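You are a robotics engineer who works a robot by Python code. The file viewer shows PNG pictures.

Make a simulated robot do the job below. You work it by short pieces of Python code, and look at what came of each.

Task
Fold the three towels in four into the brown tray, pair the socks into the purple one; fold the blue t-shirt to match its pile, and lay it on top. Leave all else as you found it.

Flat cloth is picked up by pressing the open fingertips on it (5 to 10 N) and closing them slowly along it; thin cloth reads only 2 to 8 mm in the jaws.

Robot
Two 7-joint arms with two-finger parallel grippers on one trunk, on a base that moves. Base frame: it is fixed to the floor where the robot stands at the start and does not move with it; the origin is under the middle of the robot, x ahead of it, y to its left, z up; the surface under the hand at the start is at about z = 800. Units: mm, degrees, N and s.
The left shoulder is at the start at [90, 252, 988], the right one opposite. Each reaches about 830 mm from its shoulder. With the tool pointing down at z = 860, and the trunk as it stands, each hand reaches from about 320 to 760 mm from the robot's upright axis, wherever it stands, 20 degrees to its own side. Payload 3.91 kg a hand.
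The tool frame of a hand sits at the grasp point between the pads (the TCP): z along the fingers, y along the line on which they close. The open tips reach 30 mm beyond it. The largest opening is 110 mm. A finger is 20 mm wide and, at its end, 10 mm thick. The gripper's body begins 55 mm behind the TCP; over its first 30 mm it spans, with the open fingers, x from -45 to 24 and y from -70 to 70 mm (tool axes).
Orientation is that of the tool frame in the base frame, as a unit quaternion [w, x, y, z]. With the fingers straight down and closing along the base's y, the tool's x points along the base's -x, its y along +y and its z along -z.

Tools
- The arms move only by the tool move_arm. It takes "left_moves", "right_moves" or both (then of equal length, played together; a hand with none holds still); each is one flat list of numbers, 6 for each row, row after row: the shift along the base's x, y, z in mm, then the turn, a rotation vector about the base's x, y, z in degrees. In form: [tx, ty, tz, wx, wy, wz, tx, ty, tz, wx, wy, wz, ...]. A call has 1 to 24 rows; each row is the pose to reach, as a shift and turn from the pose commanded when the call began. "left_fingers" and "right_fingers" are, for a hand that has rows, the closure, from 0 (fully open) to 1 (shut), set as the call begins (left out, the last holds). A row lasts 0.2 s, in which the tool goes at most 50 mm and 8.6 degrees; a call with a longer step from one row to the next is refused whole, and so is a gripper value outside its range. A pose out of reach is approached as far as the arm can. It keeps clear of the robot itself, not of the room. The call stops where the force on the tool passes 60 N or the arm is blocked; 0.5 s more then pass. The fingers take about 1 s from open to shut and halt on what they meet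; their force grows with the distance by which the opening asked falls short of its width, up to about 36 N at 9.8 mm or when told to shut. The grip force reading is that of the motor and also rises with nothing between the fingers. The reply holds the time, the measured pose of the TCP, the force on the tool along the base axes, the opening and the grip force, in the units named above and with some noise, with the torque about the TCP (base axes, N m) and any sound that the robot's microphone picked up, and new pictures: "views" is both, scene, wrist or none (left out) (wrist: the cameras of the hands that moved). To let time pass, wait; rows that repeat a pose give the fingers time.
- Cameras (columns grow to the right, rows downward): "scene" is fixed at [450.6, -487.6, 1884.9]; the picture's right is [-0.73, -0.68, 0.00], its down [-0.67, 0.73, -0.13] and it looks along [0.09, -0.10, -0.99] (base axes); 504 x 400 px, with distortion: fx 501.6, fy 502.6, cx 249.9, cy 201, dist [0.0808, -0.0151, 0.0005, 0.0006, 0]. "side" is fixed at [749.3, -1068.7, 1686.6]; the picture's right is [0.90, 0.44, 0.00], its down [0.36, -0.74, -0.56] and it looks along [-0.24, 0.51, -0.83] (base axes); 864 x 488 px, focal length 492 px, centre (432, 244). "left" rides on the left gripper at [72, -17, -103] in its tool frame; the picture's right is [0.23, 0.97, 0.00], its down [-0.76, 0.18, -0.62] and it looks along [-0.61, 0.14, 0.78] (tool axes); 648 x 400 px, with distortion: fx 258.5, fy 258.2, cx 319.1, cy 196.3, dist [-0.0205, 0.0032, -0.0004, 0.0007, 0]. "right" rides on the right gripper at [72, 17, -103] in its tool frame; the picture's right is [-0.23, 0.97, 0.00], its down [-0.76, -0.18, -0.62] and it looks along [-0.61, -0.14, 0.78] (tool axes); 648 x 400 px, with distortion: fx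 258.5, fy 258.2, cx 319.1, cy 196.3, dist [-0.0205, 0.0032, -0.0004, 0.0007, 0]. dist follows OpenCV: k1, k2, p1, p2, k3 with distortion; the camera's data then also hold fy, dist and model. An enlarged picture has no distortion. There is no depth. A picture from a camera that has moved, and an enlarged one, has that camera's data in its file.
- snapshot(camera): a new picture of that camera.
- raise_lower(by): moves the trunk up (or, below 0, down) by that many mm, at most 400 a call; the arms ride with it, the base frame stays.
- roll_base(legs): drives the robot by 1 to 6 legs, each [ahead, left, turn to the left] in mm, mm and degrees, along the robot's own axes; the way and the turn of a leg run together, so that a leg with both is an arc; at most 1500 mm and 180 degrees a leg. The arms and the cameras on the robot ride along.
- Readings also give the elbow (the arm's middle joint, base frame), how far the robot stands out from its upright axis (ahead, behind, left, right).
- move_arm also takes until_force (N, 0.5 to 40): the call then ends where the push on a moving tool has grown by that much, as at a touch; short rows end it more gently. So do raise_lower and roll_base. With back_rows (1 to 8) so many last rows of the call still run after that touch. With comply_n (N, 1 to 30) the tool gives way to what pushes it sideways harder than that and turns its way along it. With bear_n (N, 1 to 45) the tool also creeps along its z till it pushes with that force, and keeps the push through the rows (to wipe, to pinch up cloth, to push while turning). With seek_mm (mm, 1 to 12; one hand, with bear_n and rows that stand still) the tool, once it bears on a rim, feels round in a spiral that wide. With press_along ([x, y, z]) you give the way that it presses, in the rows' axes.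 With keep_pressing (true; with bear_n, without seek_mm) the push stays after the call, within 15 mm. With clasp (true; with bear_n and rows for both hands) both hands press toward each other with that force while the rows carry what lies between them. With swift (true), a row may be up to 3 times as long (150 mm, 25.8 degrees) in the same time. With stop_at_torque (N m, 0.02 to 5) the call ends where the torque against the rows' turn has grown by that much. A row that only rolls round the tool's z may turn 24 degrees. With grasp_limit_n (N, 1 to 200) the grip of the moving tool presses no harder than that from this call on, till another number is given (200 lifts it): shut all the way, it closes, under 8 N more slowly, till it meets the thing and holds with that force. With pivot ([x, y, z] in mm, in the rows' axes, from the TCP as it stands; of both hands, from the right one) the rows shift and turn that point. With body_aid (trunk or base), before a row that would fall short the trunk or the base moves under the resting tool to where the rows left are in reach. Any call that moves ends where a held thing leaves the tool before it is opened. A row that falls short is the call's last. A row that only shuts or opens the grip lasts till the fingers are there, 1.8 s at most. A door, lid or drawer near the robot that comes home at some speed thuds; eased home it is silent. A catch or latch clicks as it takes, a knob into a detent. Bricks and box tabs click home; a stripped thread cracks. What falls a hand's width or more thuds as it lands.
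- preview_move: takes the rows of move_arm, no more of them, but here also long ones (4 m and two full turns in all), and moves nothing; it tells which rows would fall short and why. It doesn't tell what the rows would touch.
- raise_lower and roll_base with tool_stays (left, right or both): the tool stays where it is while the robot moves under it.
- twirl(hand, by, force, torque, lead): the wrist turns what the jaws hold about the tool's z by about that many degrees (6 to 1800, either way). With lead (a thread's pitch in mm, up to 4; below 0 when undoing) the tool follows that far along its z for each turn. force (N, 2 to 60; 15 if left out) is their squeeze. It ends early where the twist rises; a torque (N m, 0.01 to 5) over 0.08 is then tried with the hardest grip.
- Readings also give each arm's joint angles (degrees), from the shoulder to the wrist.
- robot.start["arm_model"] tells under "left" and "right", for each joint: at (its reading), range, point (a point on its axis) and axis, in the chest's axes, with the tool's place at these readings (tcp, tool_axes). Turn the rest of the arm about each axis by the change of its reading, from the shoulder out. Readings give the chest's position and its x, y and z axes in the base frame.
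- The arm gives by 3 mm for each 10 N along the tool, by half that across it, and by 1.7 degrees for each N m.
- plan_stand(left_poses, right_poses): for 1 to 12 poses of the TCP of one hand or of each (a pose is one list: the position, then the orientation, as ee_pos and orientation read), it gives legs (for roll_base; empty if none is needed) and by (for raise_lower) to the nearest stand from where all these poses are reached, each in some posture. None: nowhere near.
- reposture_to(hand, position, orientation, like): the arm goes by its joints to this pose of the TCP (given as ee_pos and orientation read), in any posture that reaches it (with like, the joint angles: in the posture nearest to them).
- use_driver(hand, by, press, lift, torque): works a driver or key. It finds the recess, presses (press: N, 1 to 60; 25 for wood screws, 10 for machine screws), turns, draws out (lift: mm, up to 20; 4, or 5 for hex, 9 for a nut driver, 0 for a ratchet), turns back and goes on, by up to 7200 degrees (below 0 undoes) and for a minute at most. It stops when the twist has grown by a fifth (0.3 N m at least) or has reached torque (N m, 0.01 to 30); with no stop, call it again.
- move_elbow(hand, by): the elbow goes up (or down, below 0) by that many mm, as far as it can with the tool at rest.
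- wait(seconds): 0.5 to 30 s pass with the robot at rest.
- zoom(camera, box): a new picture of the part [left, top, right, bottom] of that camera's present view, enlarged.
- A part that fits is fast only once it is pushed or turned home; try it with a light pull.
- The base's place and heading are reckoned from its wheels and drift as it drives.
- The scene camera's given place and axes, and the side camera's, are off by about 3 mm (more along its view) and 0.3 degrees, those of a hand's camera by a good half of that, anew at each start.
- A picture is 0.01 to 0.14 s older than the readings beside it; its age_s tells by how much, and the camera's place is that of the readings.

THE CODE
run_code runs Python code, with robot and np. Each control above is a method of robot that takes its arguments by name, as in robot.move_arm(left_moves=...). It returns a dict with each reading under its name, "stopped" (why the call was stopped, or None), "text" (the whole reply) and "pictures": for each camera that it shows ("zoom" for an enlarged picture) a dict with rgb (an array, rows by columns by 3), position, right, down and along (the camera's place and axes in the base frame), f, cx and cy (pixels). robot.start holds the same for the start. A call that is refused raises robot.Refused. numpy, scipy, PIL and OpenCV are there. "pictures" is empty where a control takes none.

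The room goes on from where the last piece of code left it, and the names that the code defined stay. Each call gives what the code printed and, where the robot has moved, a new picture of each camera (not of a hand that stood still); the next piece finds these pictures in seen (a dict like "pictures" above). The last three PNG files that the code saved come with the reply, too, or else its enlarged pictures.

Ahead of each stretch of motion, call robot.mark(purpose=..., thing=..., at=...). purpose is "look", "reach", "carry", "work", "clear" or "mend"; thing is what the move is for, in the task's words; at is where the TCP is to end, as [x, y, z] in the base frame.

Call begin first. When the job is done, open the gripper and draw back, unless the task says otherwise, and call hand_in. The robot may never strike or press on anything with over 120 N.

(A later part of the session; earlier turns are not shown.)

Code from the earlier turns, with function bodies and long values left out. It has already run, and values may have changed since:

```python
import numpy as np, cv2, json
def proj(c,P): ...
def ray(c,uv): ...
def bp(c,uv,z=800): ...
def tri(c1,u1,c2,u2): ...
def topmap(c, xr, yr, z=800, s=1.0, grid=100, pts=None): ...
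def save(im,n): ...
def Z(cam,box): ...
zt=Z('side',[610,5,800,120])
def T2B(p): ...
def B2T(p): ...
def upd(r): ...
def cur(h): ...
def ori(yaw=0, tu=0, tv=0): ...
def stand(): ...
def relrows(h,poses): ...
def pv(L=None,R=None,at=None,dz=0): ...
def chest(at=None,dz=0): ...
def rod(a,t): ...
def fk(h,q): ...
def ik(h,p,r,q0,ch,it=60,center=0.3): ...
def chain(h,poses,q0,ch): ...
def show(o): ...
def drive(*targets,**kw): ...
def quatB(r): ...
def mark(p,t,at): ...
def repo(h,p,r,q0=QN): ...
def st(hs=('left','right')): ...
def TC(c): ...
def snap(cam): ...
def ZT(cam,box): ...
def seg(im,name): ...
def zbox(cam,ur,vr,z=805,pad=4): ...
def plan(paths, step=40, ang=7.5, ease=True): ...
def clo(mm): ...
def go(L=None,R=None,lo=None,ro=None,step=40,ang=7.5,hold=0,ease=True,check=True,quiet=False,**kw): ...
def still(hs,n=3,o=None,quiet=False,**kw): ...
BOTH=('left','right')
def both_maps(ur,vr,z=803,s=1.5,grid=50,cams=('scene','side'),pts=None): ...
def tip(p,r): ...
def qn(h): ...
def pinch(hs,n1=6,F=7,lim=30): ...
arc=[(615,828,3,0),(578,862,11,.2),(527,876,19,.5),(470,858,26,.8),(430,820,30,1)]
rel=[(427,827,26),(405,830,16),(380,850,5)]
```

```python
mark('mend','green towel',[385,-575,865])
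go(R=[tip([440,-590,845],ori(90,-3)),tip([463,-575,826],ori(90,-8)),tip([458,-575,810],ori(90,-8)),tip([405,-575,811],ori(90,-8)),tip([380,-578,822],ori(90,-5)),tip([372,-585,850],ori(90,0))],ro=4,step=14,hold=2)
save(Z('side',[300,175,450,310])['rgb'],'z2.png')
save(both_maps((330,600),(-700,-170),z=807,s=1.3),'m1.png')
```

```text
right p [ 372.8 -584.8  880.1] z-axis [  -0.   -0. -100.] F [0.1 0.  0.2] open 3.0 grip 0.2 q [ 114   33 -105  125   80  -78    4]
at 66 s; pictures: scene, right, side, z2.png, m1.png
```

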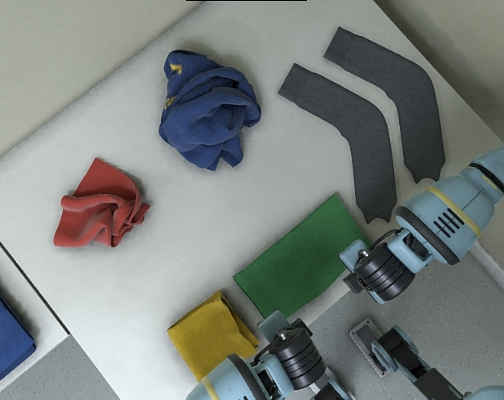

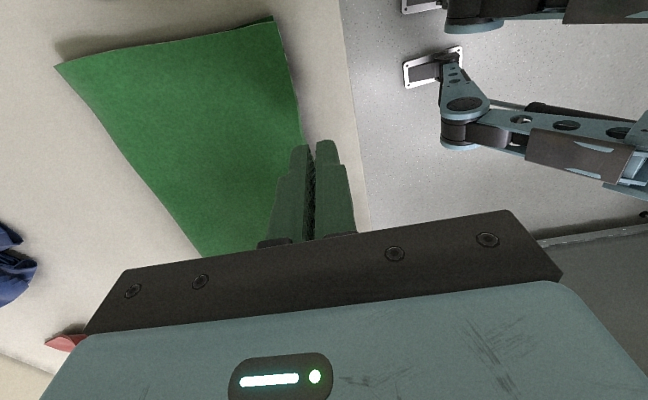

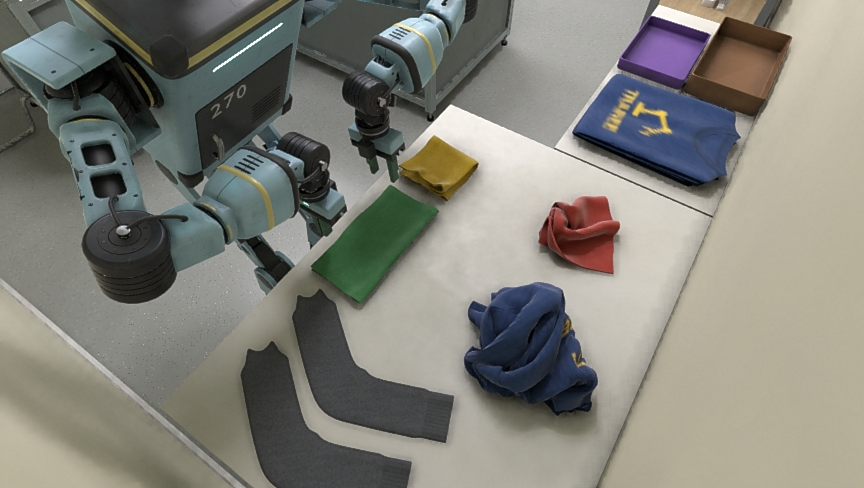

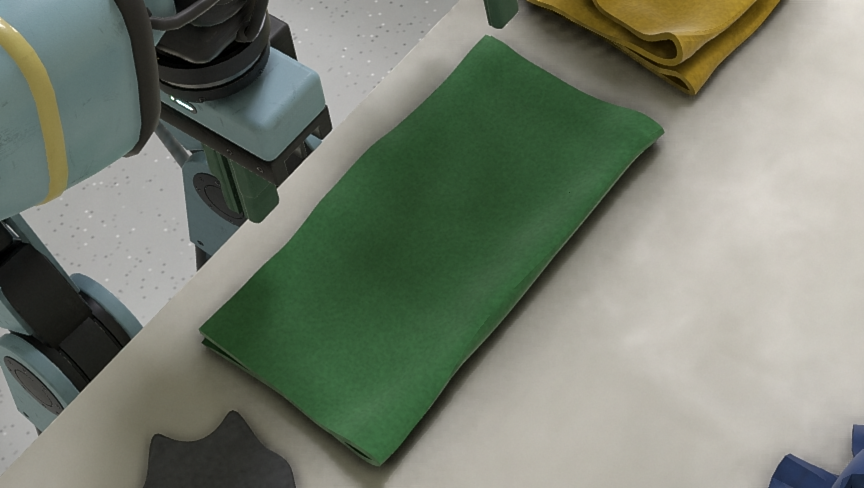

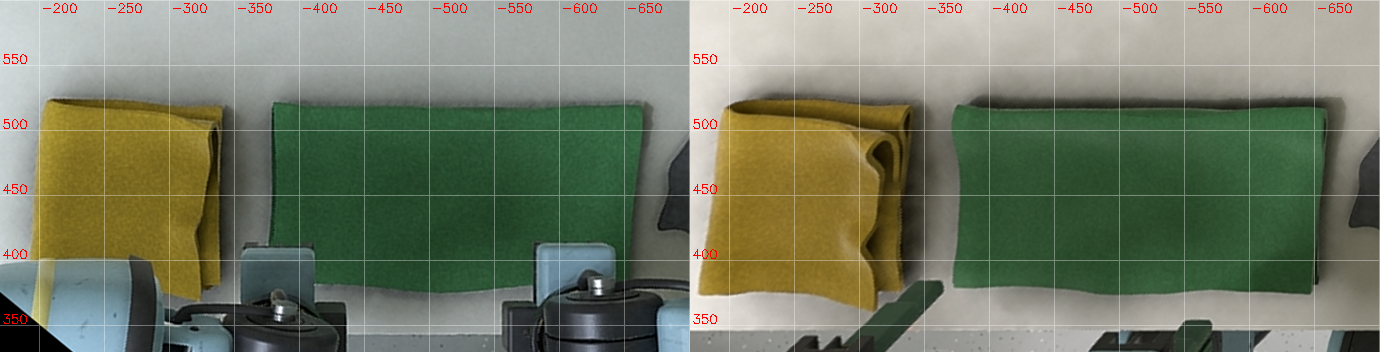

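```python
mark('reach','green towel',[449,-625,835])
go(L=[([410,-330,925],ori(-60)),([440,-250,950],ori(0))],R=[([410,-605,890],ori(60)),([449,-625,875],ori(0))],lo=70,ro=46,step=35)
drive((5,-335,0),tool_stays='right')
save(topmap(snap('right'),(330,600),(-720,-470),z=806,s=2,grid=50),'m1.png')
st()
```

```text
left p [ 439.4 -250.1  950.5] z-axis [   0.   -0. -100.] F [ 0.2  0.3 -0.2] open 69.5 grip 0.1 q [119  53 -97 121  90 -85  67]
right p [ 447.9 -625.1  875.2] z-axis [  -0.    0. -100.] F [-0.1  0.1  0.5] open 45.6 grip 0.1 q [ 112   38 -101  113   82  -79   76]
drive [[ -3. 143.   0.]] None -> stand [   5.4 -338.8    0.1]
left p [ 435.5 -107.9  949.9] z-axis [   0.   -0. -100.] F [0.4 0.1 0.2] open 69.5 grip 0.0 q [119  53 -97 121  90 -85  67]
right p [ 447.4 -626.8  875. ] z-axis [  -0.    0. -100.] F [-0.   0.2  0.1] open 45.6 grip 0.1 q [ 112   60 -102  115   82  -78   56]
at 73 s; pictures: scene, right, left, side, m1.png
```

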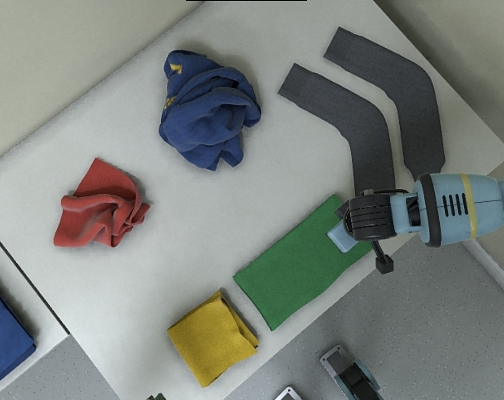

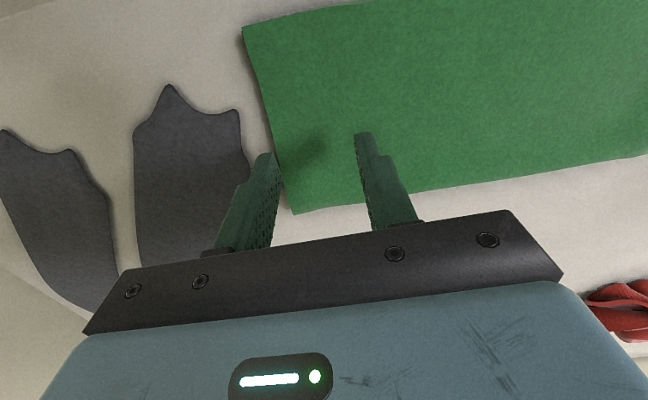

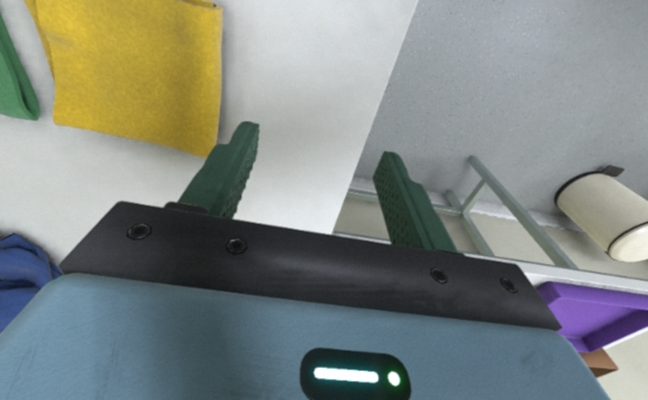

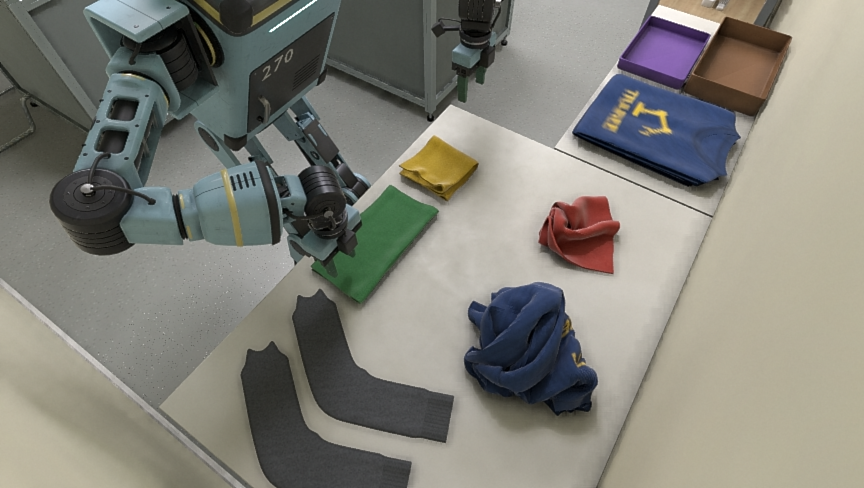

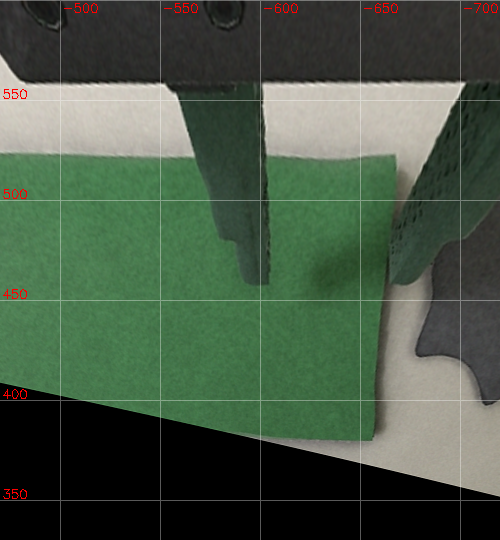

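```python
go(R=[([450,-629,839],ori(-2))],step=20)
pinch(('right',))
save(both_maps((330,600),(-700,-170),z=810,s=1.3),'m1.png')
```

```text
right p [ 449.9 -628.8  839. ] z-axis [  -0.    0. -100.] F [-0.   0.1  0.4] open 45.6 grip 0.1 q [ 108   58 -103  112   79  -74   58]
right p [ 450.  -628.6  833.6] z-axis [  -0.    0. -100.] F [-0.6 -0.7  6.6] open 45.2 grip 0.1 q [ 107   58 -103  112   78  -73   58]
dt 2.4
right p [ 450.  -627.9  834.7] z-axis [   0.    0. -100.] F [0.8 0.5 5.3] open 8.7 grip 27.6 q [ 107   58 -103  112   78  -74   58]
at 78 s; pictures: scene, right, side, m1.png
```

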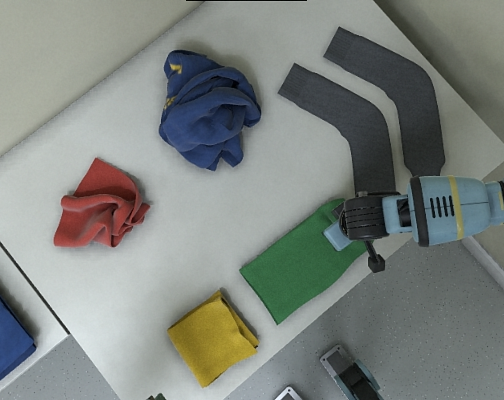

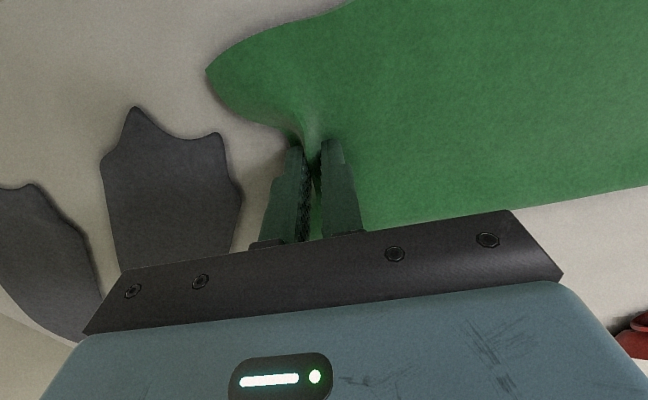

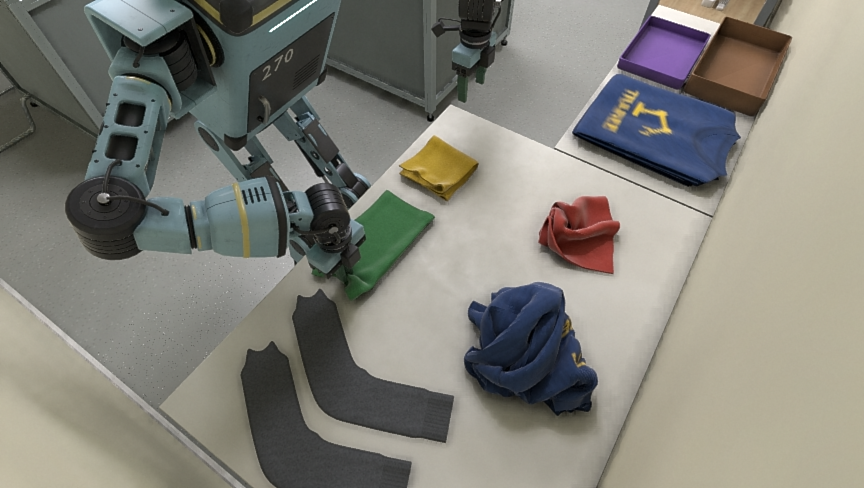

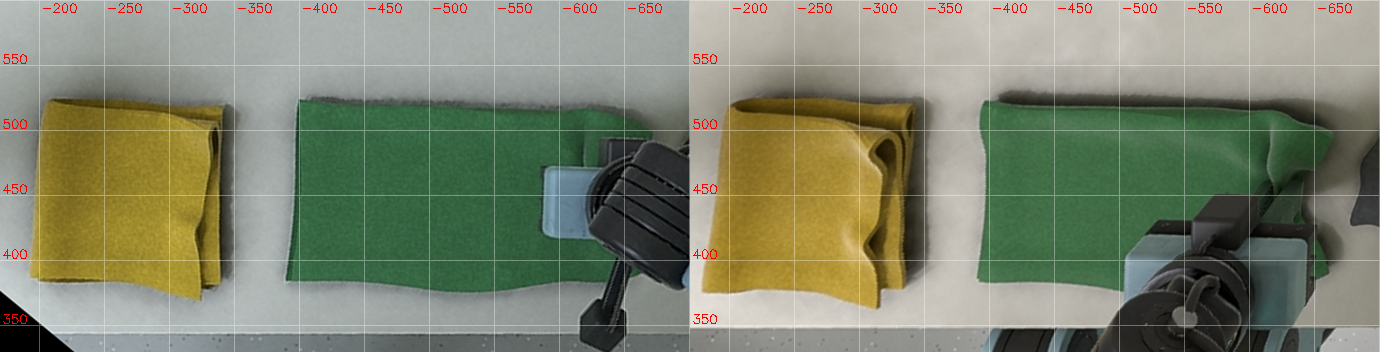

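```python
arc=[(-621,832,3,0),(-587,866,12,.2),(-537,880,22,.5),(-483,864,32,.8),(-443,829,38,1)]
mark('work','green towel',[455,-425,852])
go(R=[tip([450+5*f,v,z],ori(-2,0,-t)) for v,z,t,f in arc],step=22)
save(Z('side',[320,150,470,290])['rgb'],'z1.png')
mark('clear','green towel',[455,-385,880])
go(R=[tip([455,-439,833],ori(-2,0,-32)),tip([455,-414,830],ori(-2,0,-20)),tip([455,-385,846],ori(-2,0,-10))],ro=50,step=10,ang=4,hold=2)
save(Z('side',[320,150,470,290])['rgb'],'z2.png')
save(both_maps((330,600),(-700,-170),z=812,s=1.3),'m1.png')
```

```text
right p [ 454.3 -425.4  850. ] z-axis [  0. -62. -79.] F [-0.7 -0.2  0.6] open 7.6 grip 28.0 q [ 114    4 -115   88   86 -102   87]
right p [ 455.6 -379.6  875.3] z-axis [ -0. -18. -98.] F [-0.2  0.2  0.2] open 49.8 grip 0.0 q [ 114   14 -104   98   86  -86   86]
at 83 s; pictures: scene, right, side, z1.png, z2.png, m1.png
```

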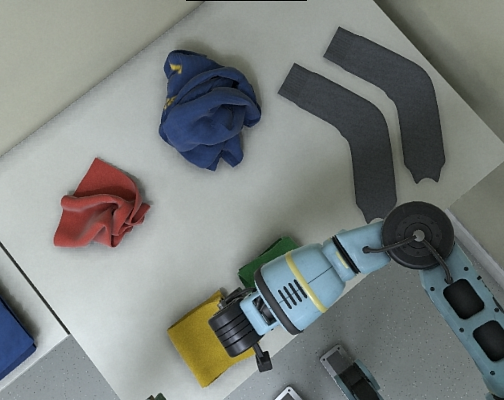

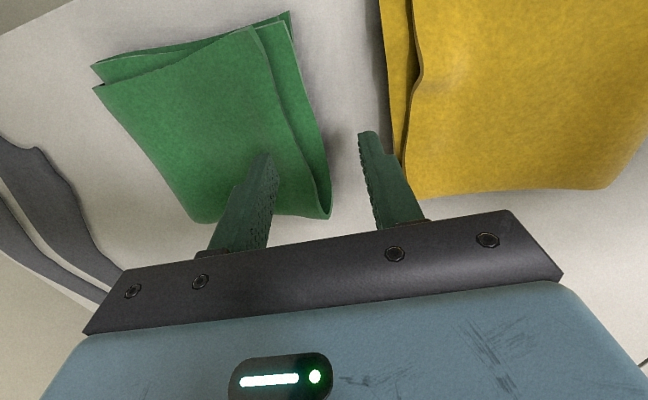

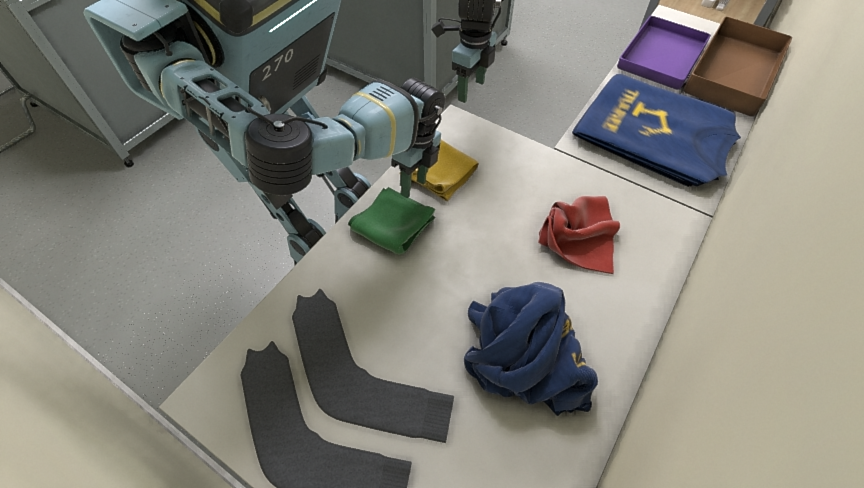

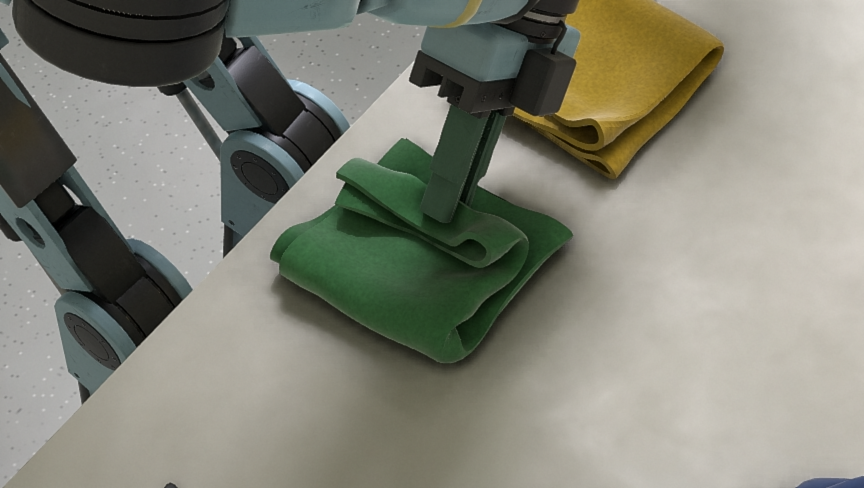

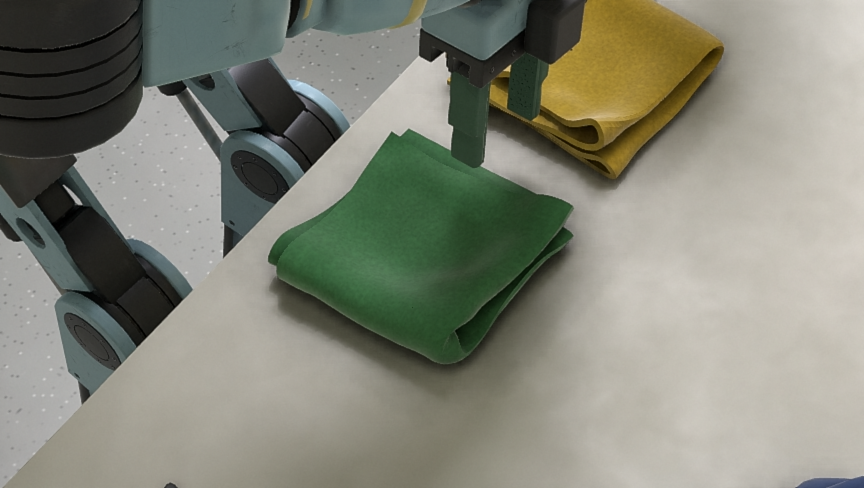

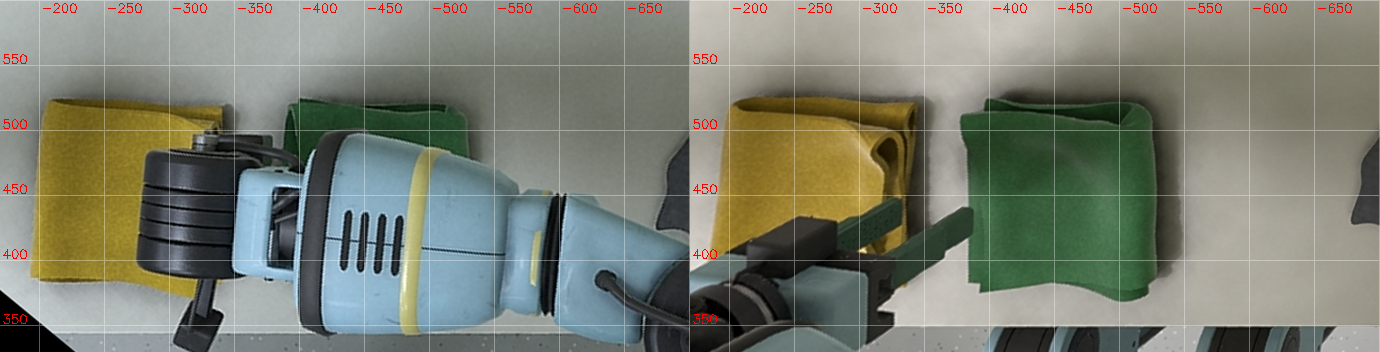

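```python
mark('reach','folded yellow and green towels',[449,-264,840])
go(L=[([445,-190,920],ori(0)),([449,-258,882],ori(0)),([449,-264,848],ori(-1))],R=[([452,-435,885],ori(-1,0,-4)),([449,-464,878],ori(0)),([449,-465,848],ori(0))],lo=66,ro=66,step=25)
pinch(BOTH,F=8)
save(Z('side',[320,130,500,270])['rgb'],'z2.png')
```

```text
left p [ 449.1 -264.2  848. ] z-axis [   0.    0. -100.] F [0.7 0.7 0.6] open 65.7 grip 0.1 q [ 108   24 -102  105   80  -78   81]
right p [ 448.6 -464.9  848.5] z-axis [   0.    0. -100.] F [0.1 0.1 0.9] open 65.7 grip 0.1 q [ 110   34 -104  110   80  -75   78]
left p [ 448.9 -263.8  841.7] z-axis [   0.    0. -100.] F [0.6 1.5 6.5] open 65.4 grip 0.0 q [ 108   24 -102  104   79  -77   81]
right p [ 448.4 -464.7  842.5] z-axis [   0.    0. -100.] F [ 0.3 -0.3  6. ] open 65.4 grip 0.0 q [ 110   34 -105  109   79  -75   78]
dt 2.4
left p [ 448.9 -265.1  843.9] z-axis [   1.    0. -100.] F [0.2 0.1 8.8] open 18.2 grip 25.6 q [ 108   24 -102  104   79  -78   81]
right p [ 448.5 -464.3  842. ] z-axis [   0.    0. -100.] F [ 0.4 -1.   9.3] open 17.5 grip 27.2 q [ 110   34 -104  109   79  -75   78]
at 89 s; pictures: scene, right, left, side, z2.png
```

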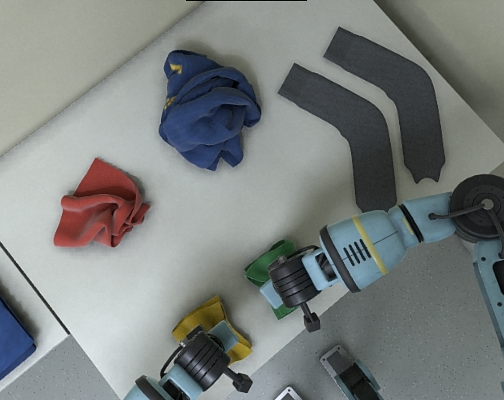

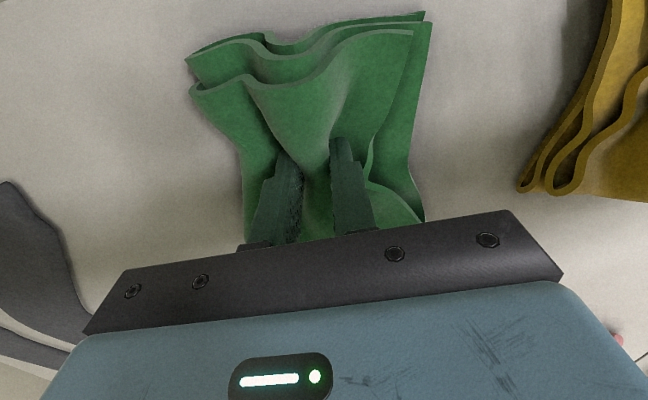

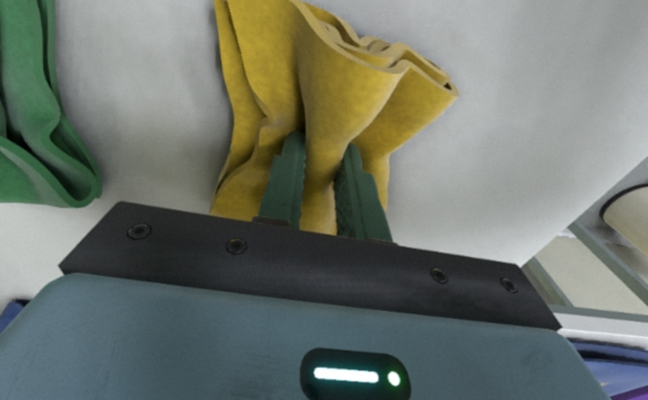

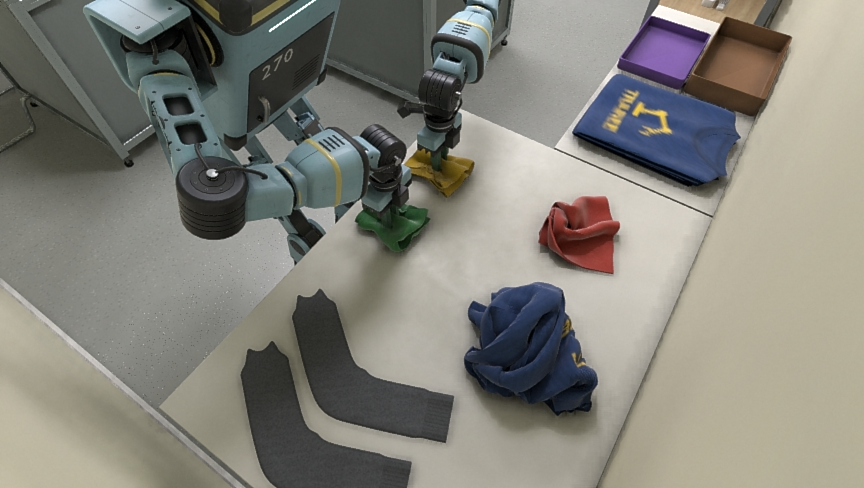

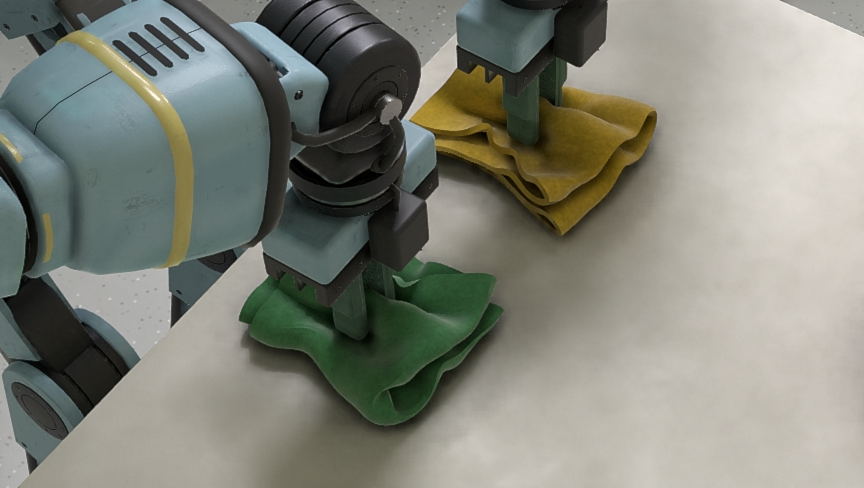

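```python
mark('carry','folded yellow and green towels',[460,-250,900])
go(L=[([449,-264,865],ori(-1)),([452,-258,900],ori(0))],R=[([449,-465,865],ori(0)),([452,-470,900],ori(0))],step=15)
save(Z('side',[320,110,500,270])['rgb'],'z2.png')
```

```text
left p [ 452.7 -257.   896.1] z-axis [  -1.   -0. -100.] F [ 0.4  0.1 -0.4] open 17.5 grip 24.0 q [112  26 -98 107  85 -82  81]
right p [ 452.1 -470.8  896.6] z-axis [  -1.   -0. -100.] F [ 0.1  0.1 -0.1] open 16.7 grip 23.2 q [ 114   36 -100  112   85  -80   77]
at 90 s; pictures: scene, right, left, side, z2.png
```

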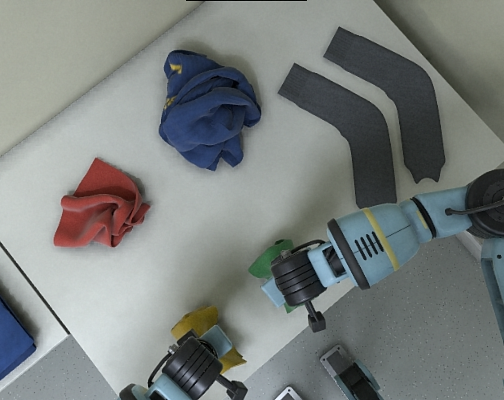

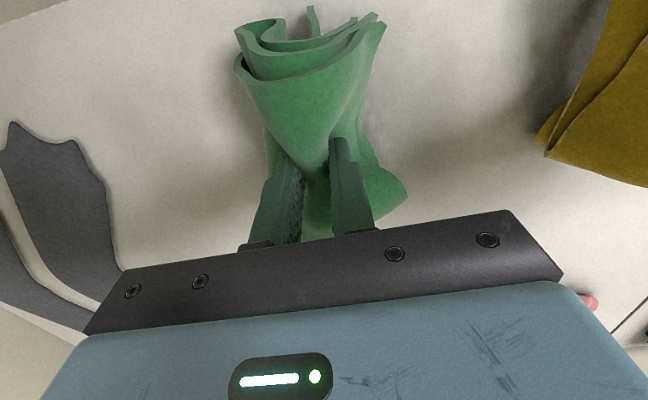

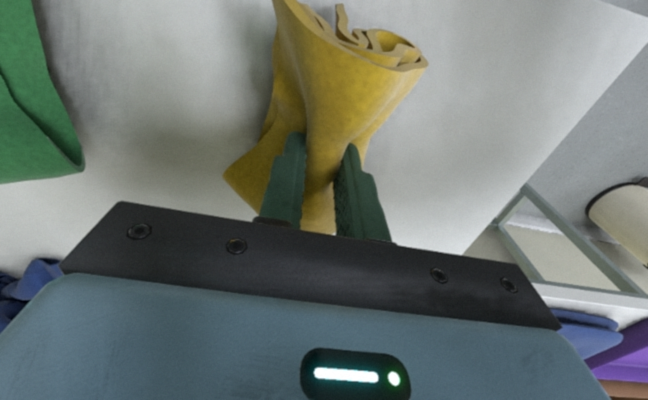

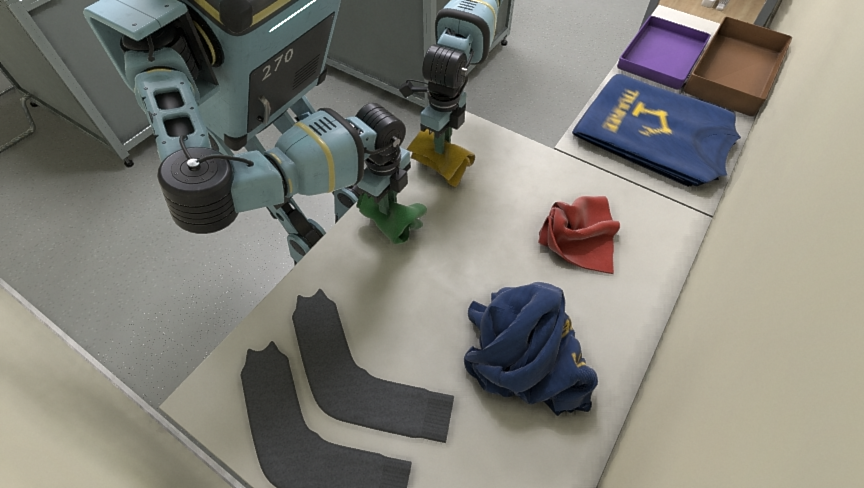

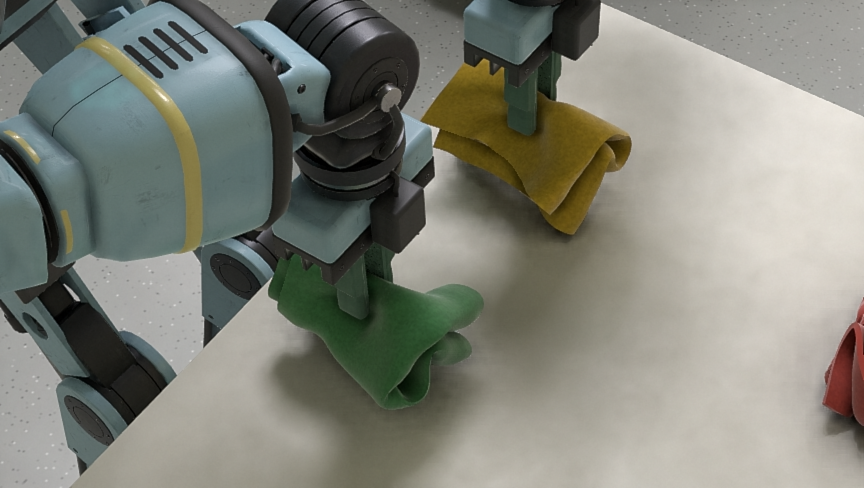

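```python
ztT=TC(zt)
print('brown bottom',bp(ztT,(342,368),805),bp(ztT,(645,473),805))
for z in (865,870,875): print('brown top',z,[bp(ztT,u,z) for u in [(380,288),(690,402),(803,135),(520,48)]])
print('purple bottom',bp(ztT,(58,268),805),bp(ztT,(325,360),805))
for z in (840,845): print('purple top',z,[bp(ztT,u,z) for u in [(72,222),(342,320),(458,124),(205,44)]])
for at in [(380,490,0),(420,490,0)]:
    ch=chest(at); print(at)
    for h in BOTH: show(chain(h,[([940,490,990],ori(0)),([940,440,840],ori(0)),([940,540,840],ori(0))],qn(h),ch))
```

```text
brown bottom [851.2 346.3 805. ] [1039.1  351.3  805. ]
brown top 865 [array([849.4, 346.5, 865. ]), array([1035.8,  341.5,  865. ]), array([1035.1,  664.3,  865. ]), array([849.7, 664.2, 865. ])]
brown top 870 [array([849.6, 338.6, 870. ]), array([1034.9,  333.6,  870. ]), array([1034.2,  654.5,  870. ]), array([849.9, 654.3, 870. ])]
brown top 875 [array([849.9, 330.7, 875. ]), array([1034. ,  325.7,  875. ]), array([1033.3,  644.6,  875. ]), array([850.2, 644.4, 875. ])]
purple bottom [659.1 342.7 805. ] [839.5 348.  805. ]
purple top 840 [array([657.5, 342.4, 840. ]), array([838. , 340.8, 840. ]), array([838.3, 595.3, 840. ]), array([658.9, 593.5, 840. ])]
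purple top 845 [array([658.8, 334.7, 845. ]), array([838.3, 333.1, 845. ]), array([838.6, 586.1, 845. ]), array([660.3, 584.3, 845. ])]
(380, 490, 0)
    [123   6 -98  69 100 -86  62] err 0 margin 29 [ 772.  748. 1196.]
    [104  -5 -95  54  84 -80  60] err 0 margin 18 [ 763.  686. 1087.]
    [106  12 -97  72  84 -78  61] err 0 margin 35 [ 767.  787. 1094.]
    [124   7 -98  70 100 -86  62] err 0 margin 29 [ 771.  232. 1196.]
    [106  13 -98  72  85 -78  60] err 0 margin 36 [ 766.  194. 1098.]
    [104  -4 -95  55  83 -80  60] err 0 margin 19 [ 763.  294. 1086.]
(420, 490, 0)
    [125   9 -98  81 100 -85  70] err 0 margin 30 [ 810.  769. 1203.]
    [105  -1 -98  68  83 -79  70] err 0 margin 22 [ 807.  712. 1090.]
    [106  16 -99  83  83 -78  69] err 0 margin 37 [ 804.  809. 1098.]
    [125  10 -99  82 100 -85  70] err 0 margin 30 [ 809.  212. 1203.]
    [ 107   17 -100   84   83  -77   69] err 0 margin 38 [ 803.  173. 1100.]
    [105   0 -97  69  83 -80  70] err 0 margin 23 [ 807.  268. 1089.]
at 90 s; pictures: none, as the robot has not moved
```

```python
mark('carry','folded yellow and green towels',[900,600,985])
go(L=[([480,-235,985],ori(0))],R=[([480,-495,985],ori(0))],step=30)
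drive((50,260,0),(405,505,0))
st()
save(both_maps((620,1100),(250,750),z=865,s=1.3,cams=('left','right')),'m1.png')
```

```text
left p [ 479.6 -234.8  985. ] z-axis [   0.    0. -100.] F [ 1.1 -0.  -0.7] open 17.5 grip 23.3 q [120  29 -92 104  94 -89  75]
right p [ 480.  -494.2  985.7] z-axis [  -0.    0. -100.] F [0.3 0.2 0.2] open 16.7 grip 22.9 q [122  38 -95 108  95 -88  69]
drive [[ 46. 599.  -0.]
 [355. 245.   0.]] None -> stand [400.5 535.3   1. ]
left p [873.  642.8 984.9] z-axis [   0.    1. -100.] F [ 0.3 -0.1 -0.3] open 17.5 grip 22.8 q [120  29 -92 104  94 -89  75]
right p [879.1 383.4 985. ] z-axis [  -0.    0. -100.] F [0.  0.  0.2] open 16.7 grip 23.4 q [122  38 -95 108  95 -88  69]
at 100 s; pictures: scene, right, left, side, m1.png
```

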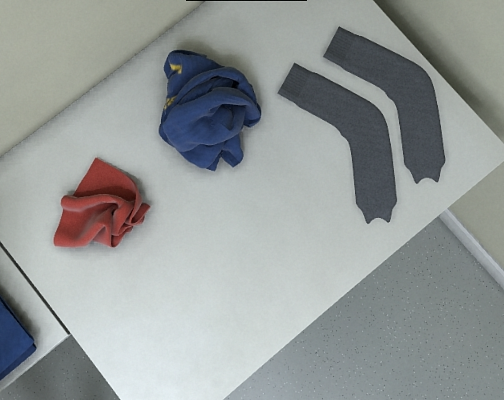

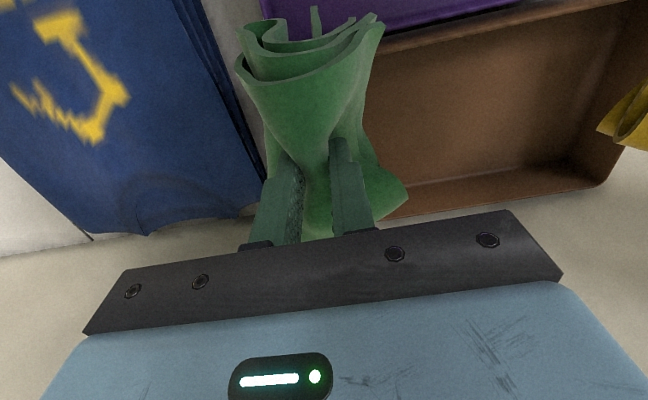

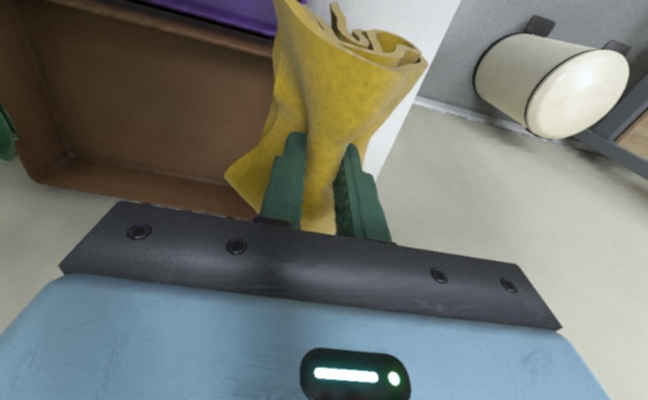

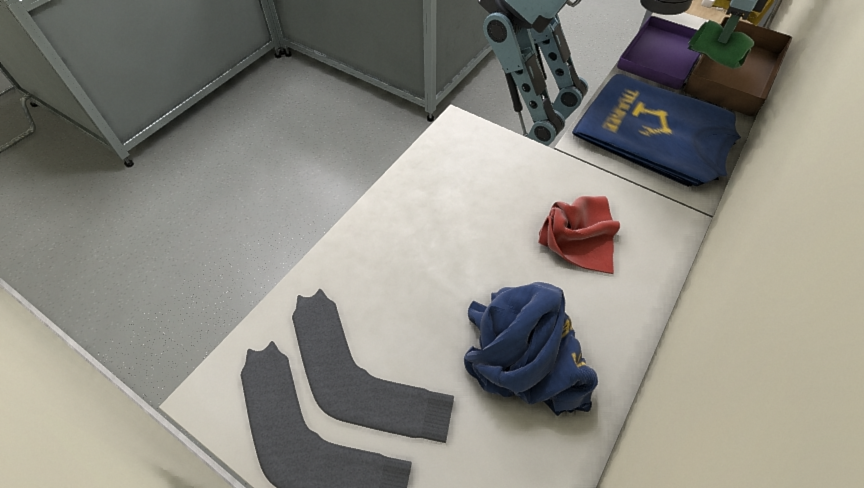

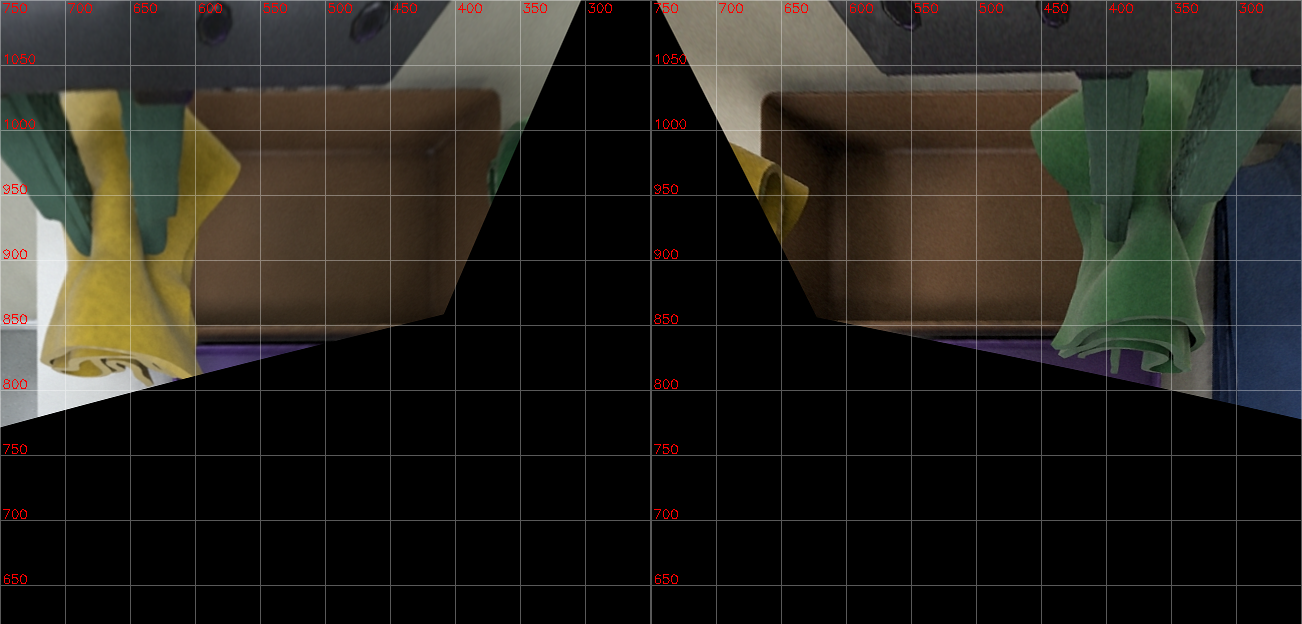

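```python
mark('carry','folded yellow towel',[938,590,848])
go(L=[tip([935,570,930],ori(0,0,12)),tip([938,538,872],ori(0,0,25)),tip([938,555,845],ori(0,0,25)),tip([938,585,828],ori(0,0,15))],
   R=[([890,340,985],ori(0)),([895,300,985],ori(0)),([895,295,985],ori(0)),([895,295,985],ori(0))],step=18,ang=5)
save(Z('side',[680,0,800,115])['rgb'],'z2.png')
```

```text
left p [939.2 578.5 856.7] z-axis [ -0.  26. -97.] F [ 0.1 -0.1  0.6] open 16.7 grip 28.4 q [ 112    4 -105   70   85  -88   67]
right p [896.4 295.4 985.3] z-axis [   0.   -0. -100.] F [0.1 0.4 0.2] open 16.7 grip 22.8 q [123  50 -96 107  94 -89  58]
at 104 s; pictures: scene, right, left, side, z2.png
```

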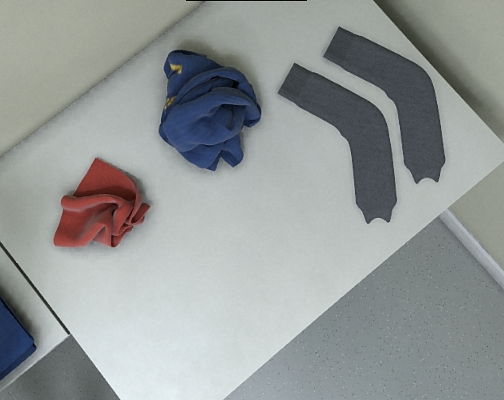

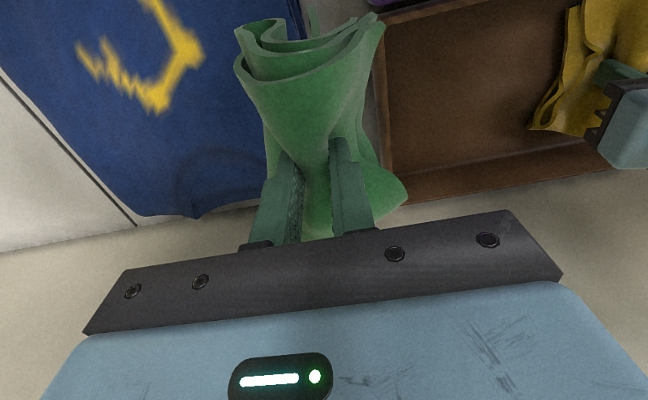

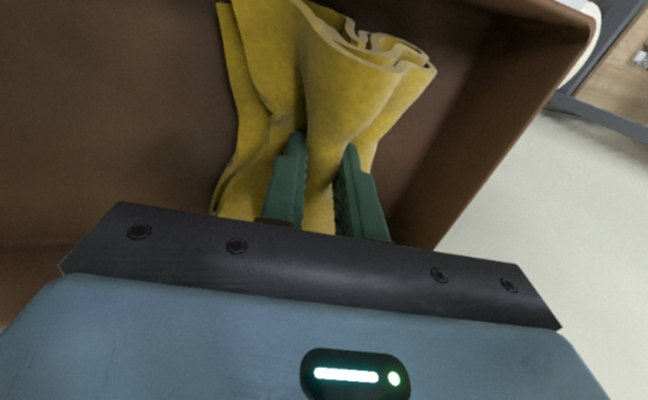

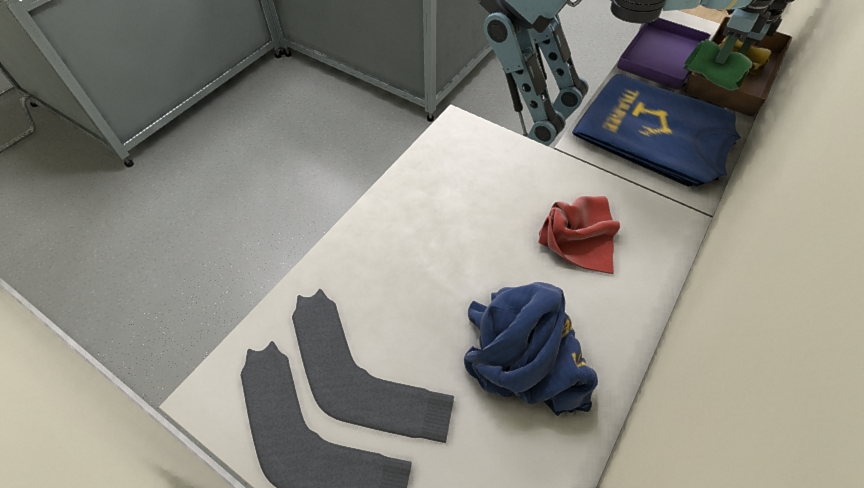

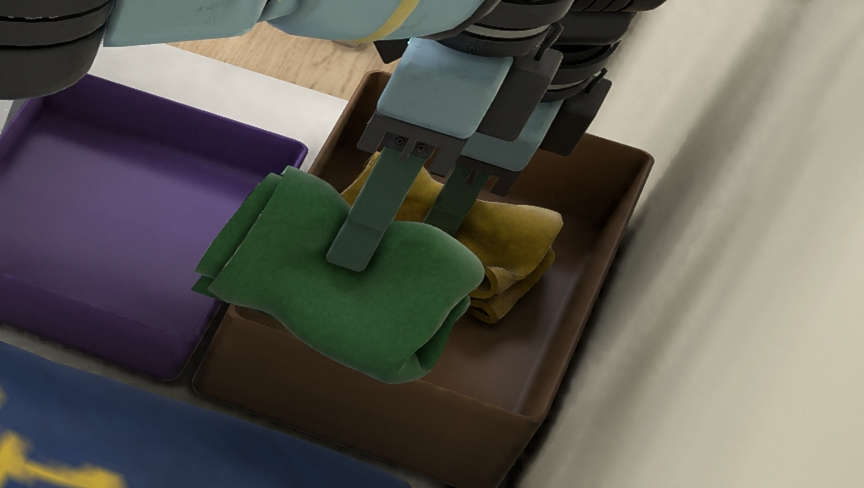

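```python
go(L=[tip([938,588,824],ori(0,0,8)),tip([938,584,816],ori(0,0,0))],step=8,ang=4)
save(Z('left',[180,0,480,240])['rgb'],'z1.png')
mark('clear','folded yellow towel',[930,600,940])
still(('left',),n=3,o=66)
go(L=[([938,584,880],ori(0)),([915,610,950],ori(0))],step=22)
save(Z('side',[680,0,800,115])['rgb'],'z2.png')
```

```text
left p [938.2 583.8 850.5] z-axis [   1.    0. -100.] F [0.6 1.4 9. ] open 16.3 grip 27.4 q [108  14 -99  79  85 -78  65]
dt 2.5
left p [938.7 583.6 853.2] z-axis [   0.    0. -100.] F [0.7 0.5 0.3] open 65.7 grip 0.1 q [108  14 -99  79  85 -78  65]
left p [913.3 610.5 942.9] z-axis [   0.   -0. -100.] F [0.6 0.2 0.2] open 65.7 grip 0.1 q [117  21 -95  92  91 -86  69]
at 109 s; pictures: scene, left, side, z1.png, z2.png
```

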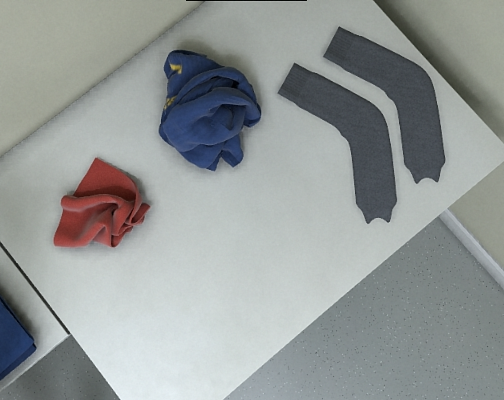

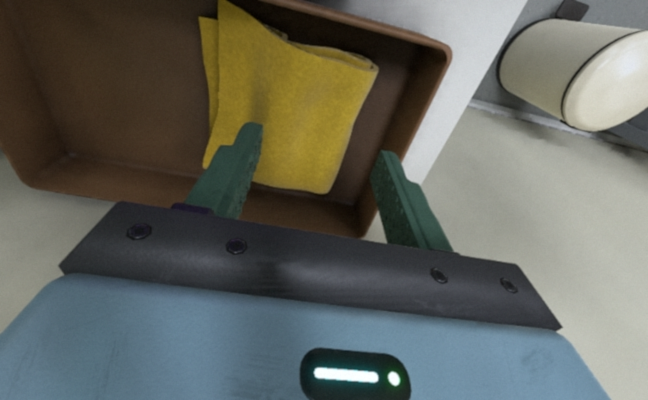

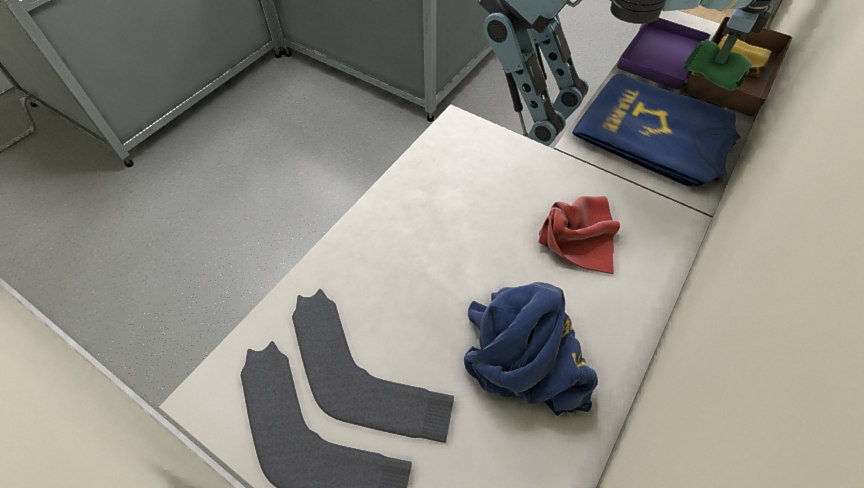

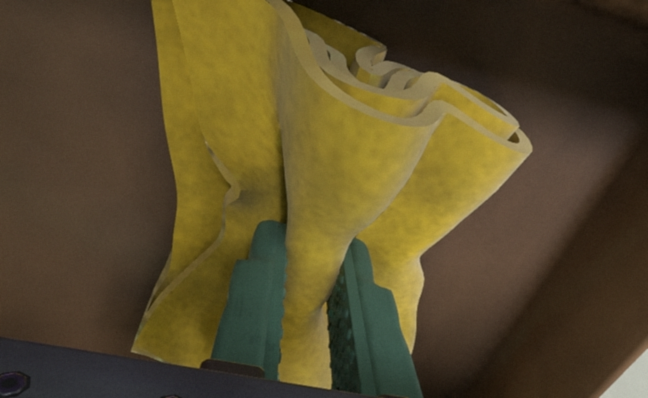

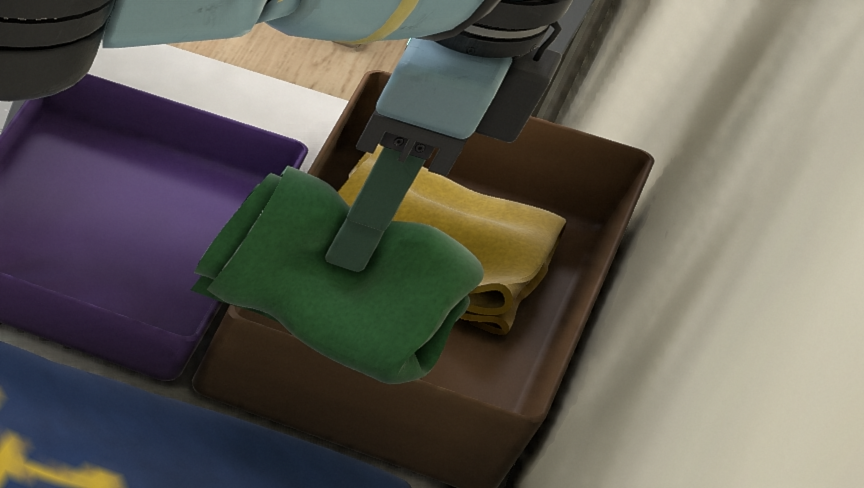

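```python
save(both_maps((820,1060),(330,700),z=820,s=1.8,cams=('left','right')),'m1.png')
save(np.hstack([Z('left',[170,0,400,210])['rgb'],Z('right',[490,0,648,160])['rgb']]),'z1.png')
```

```text
at 109 s; pictures: m1.png, z1.png
```

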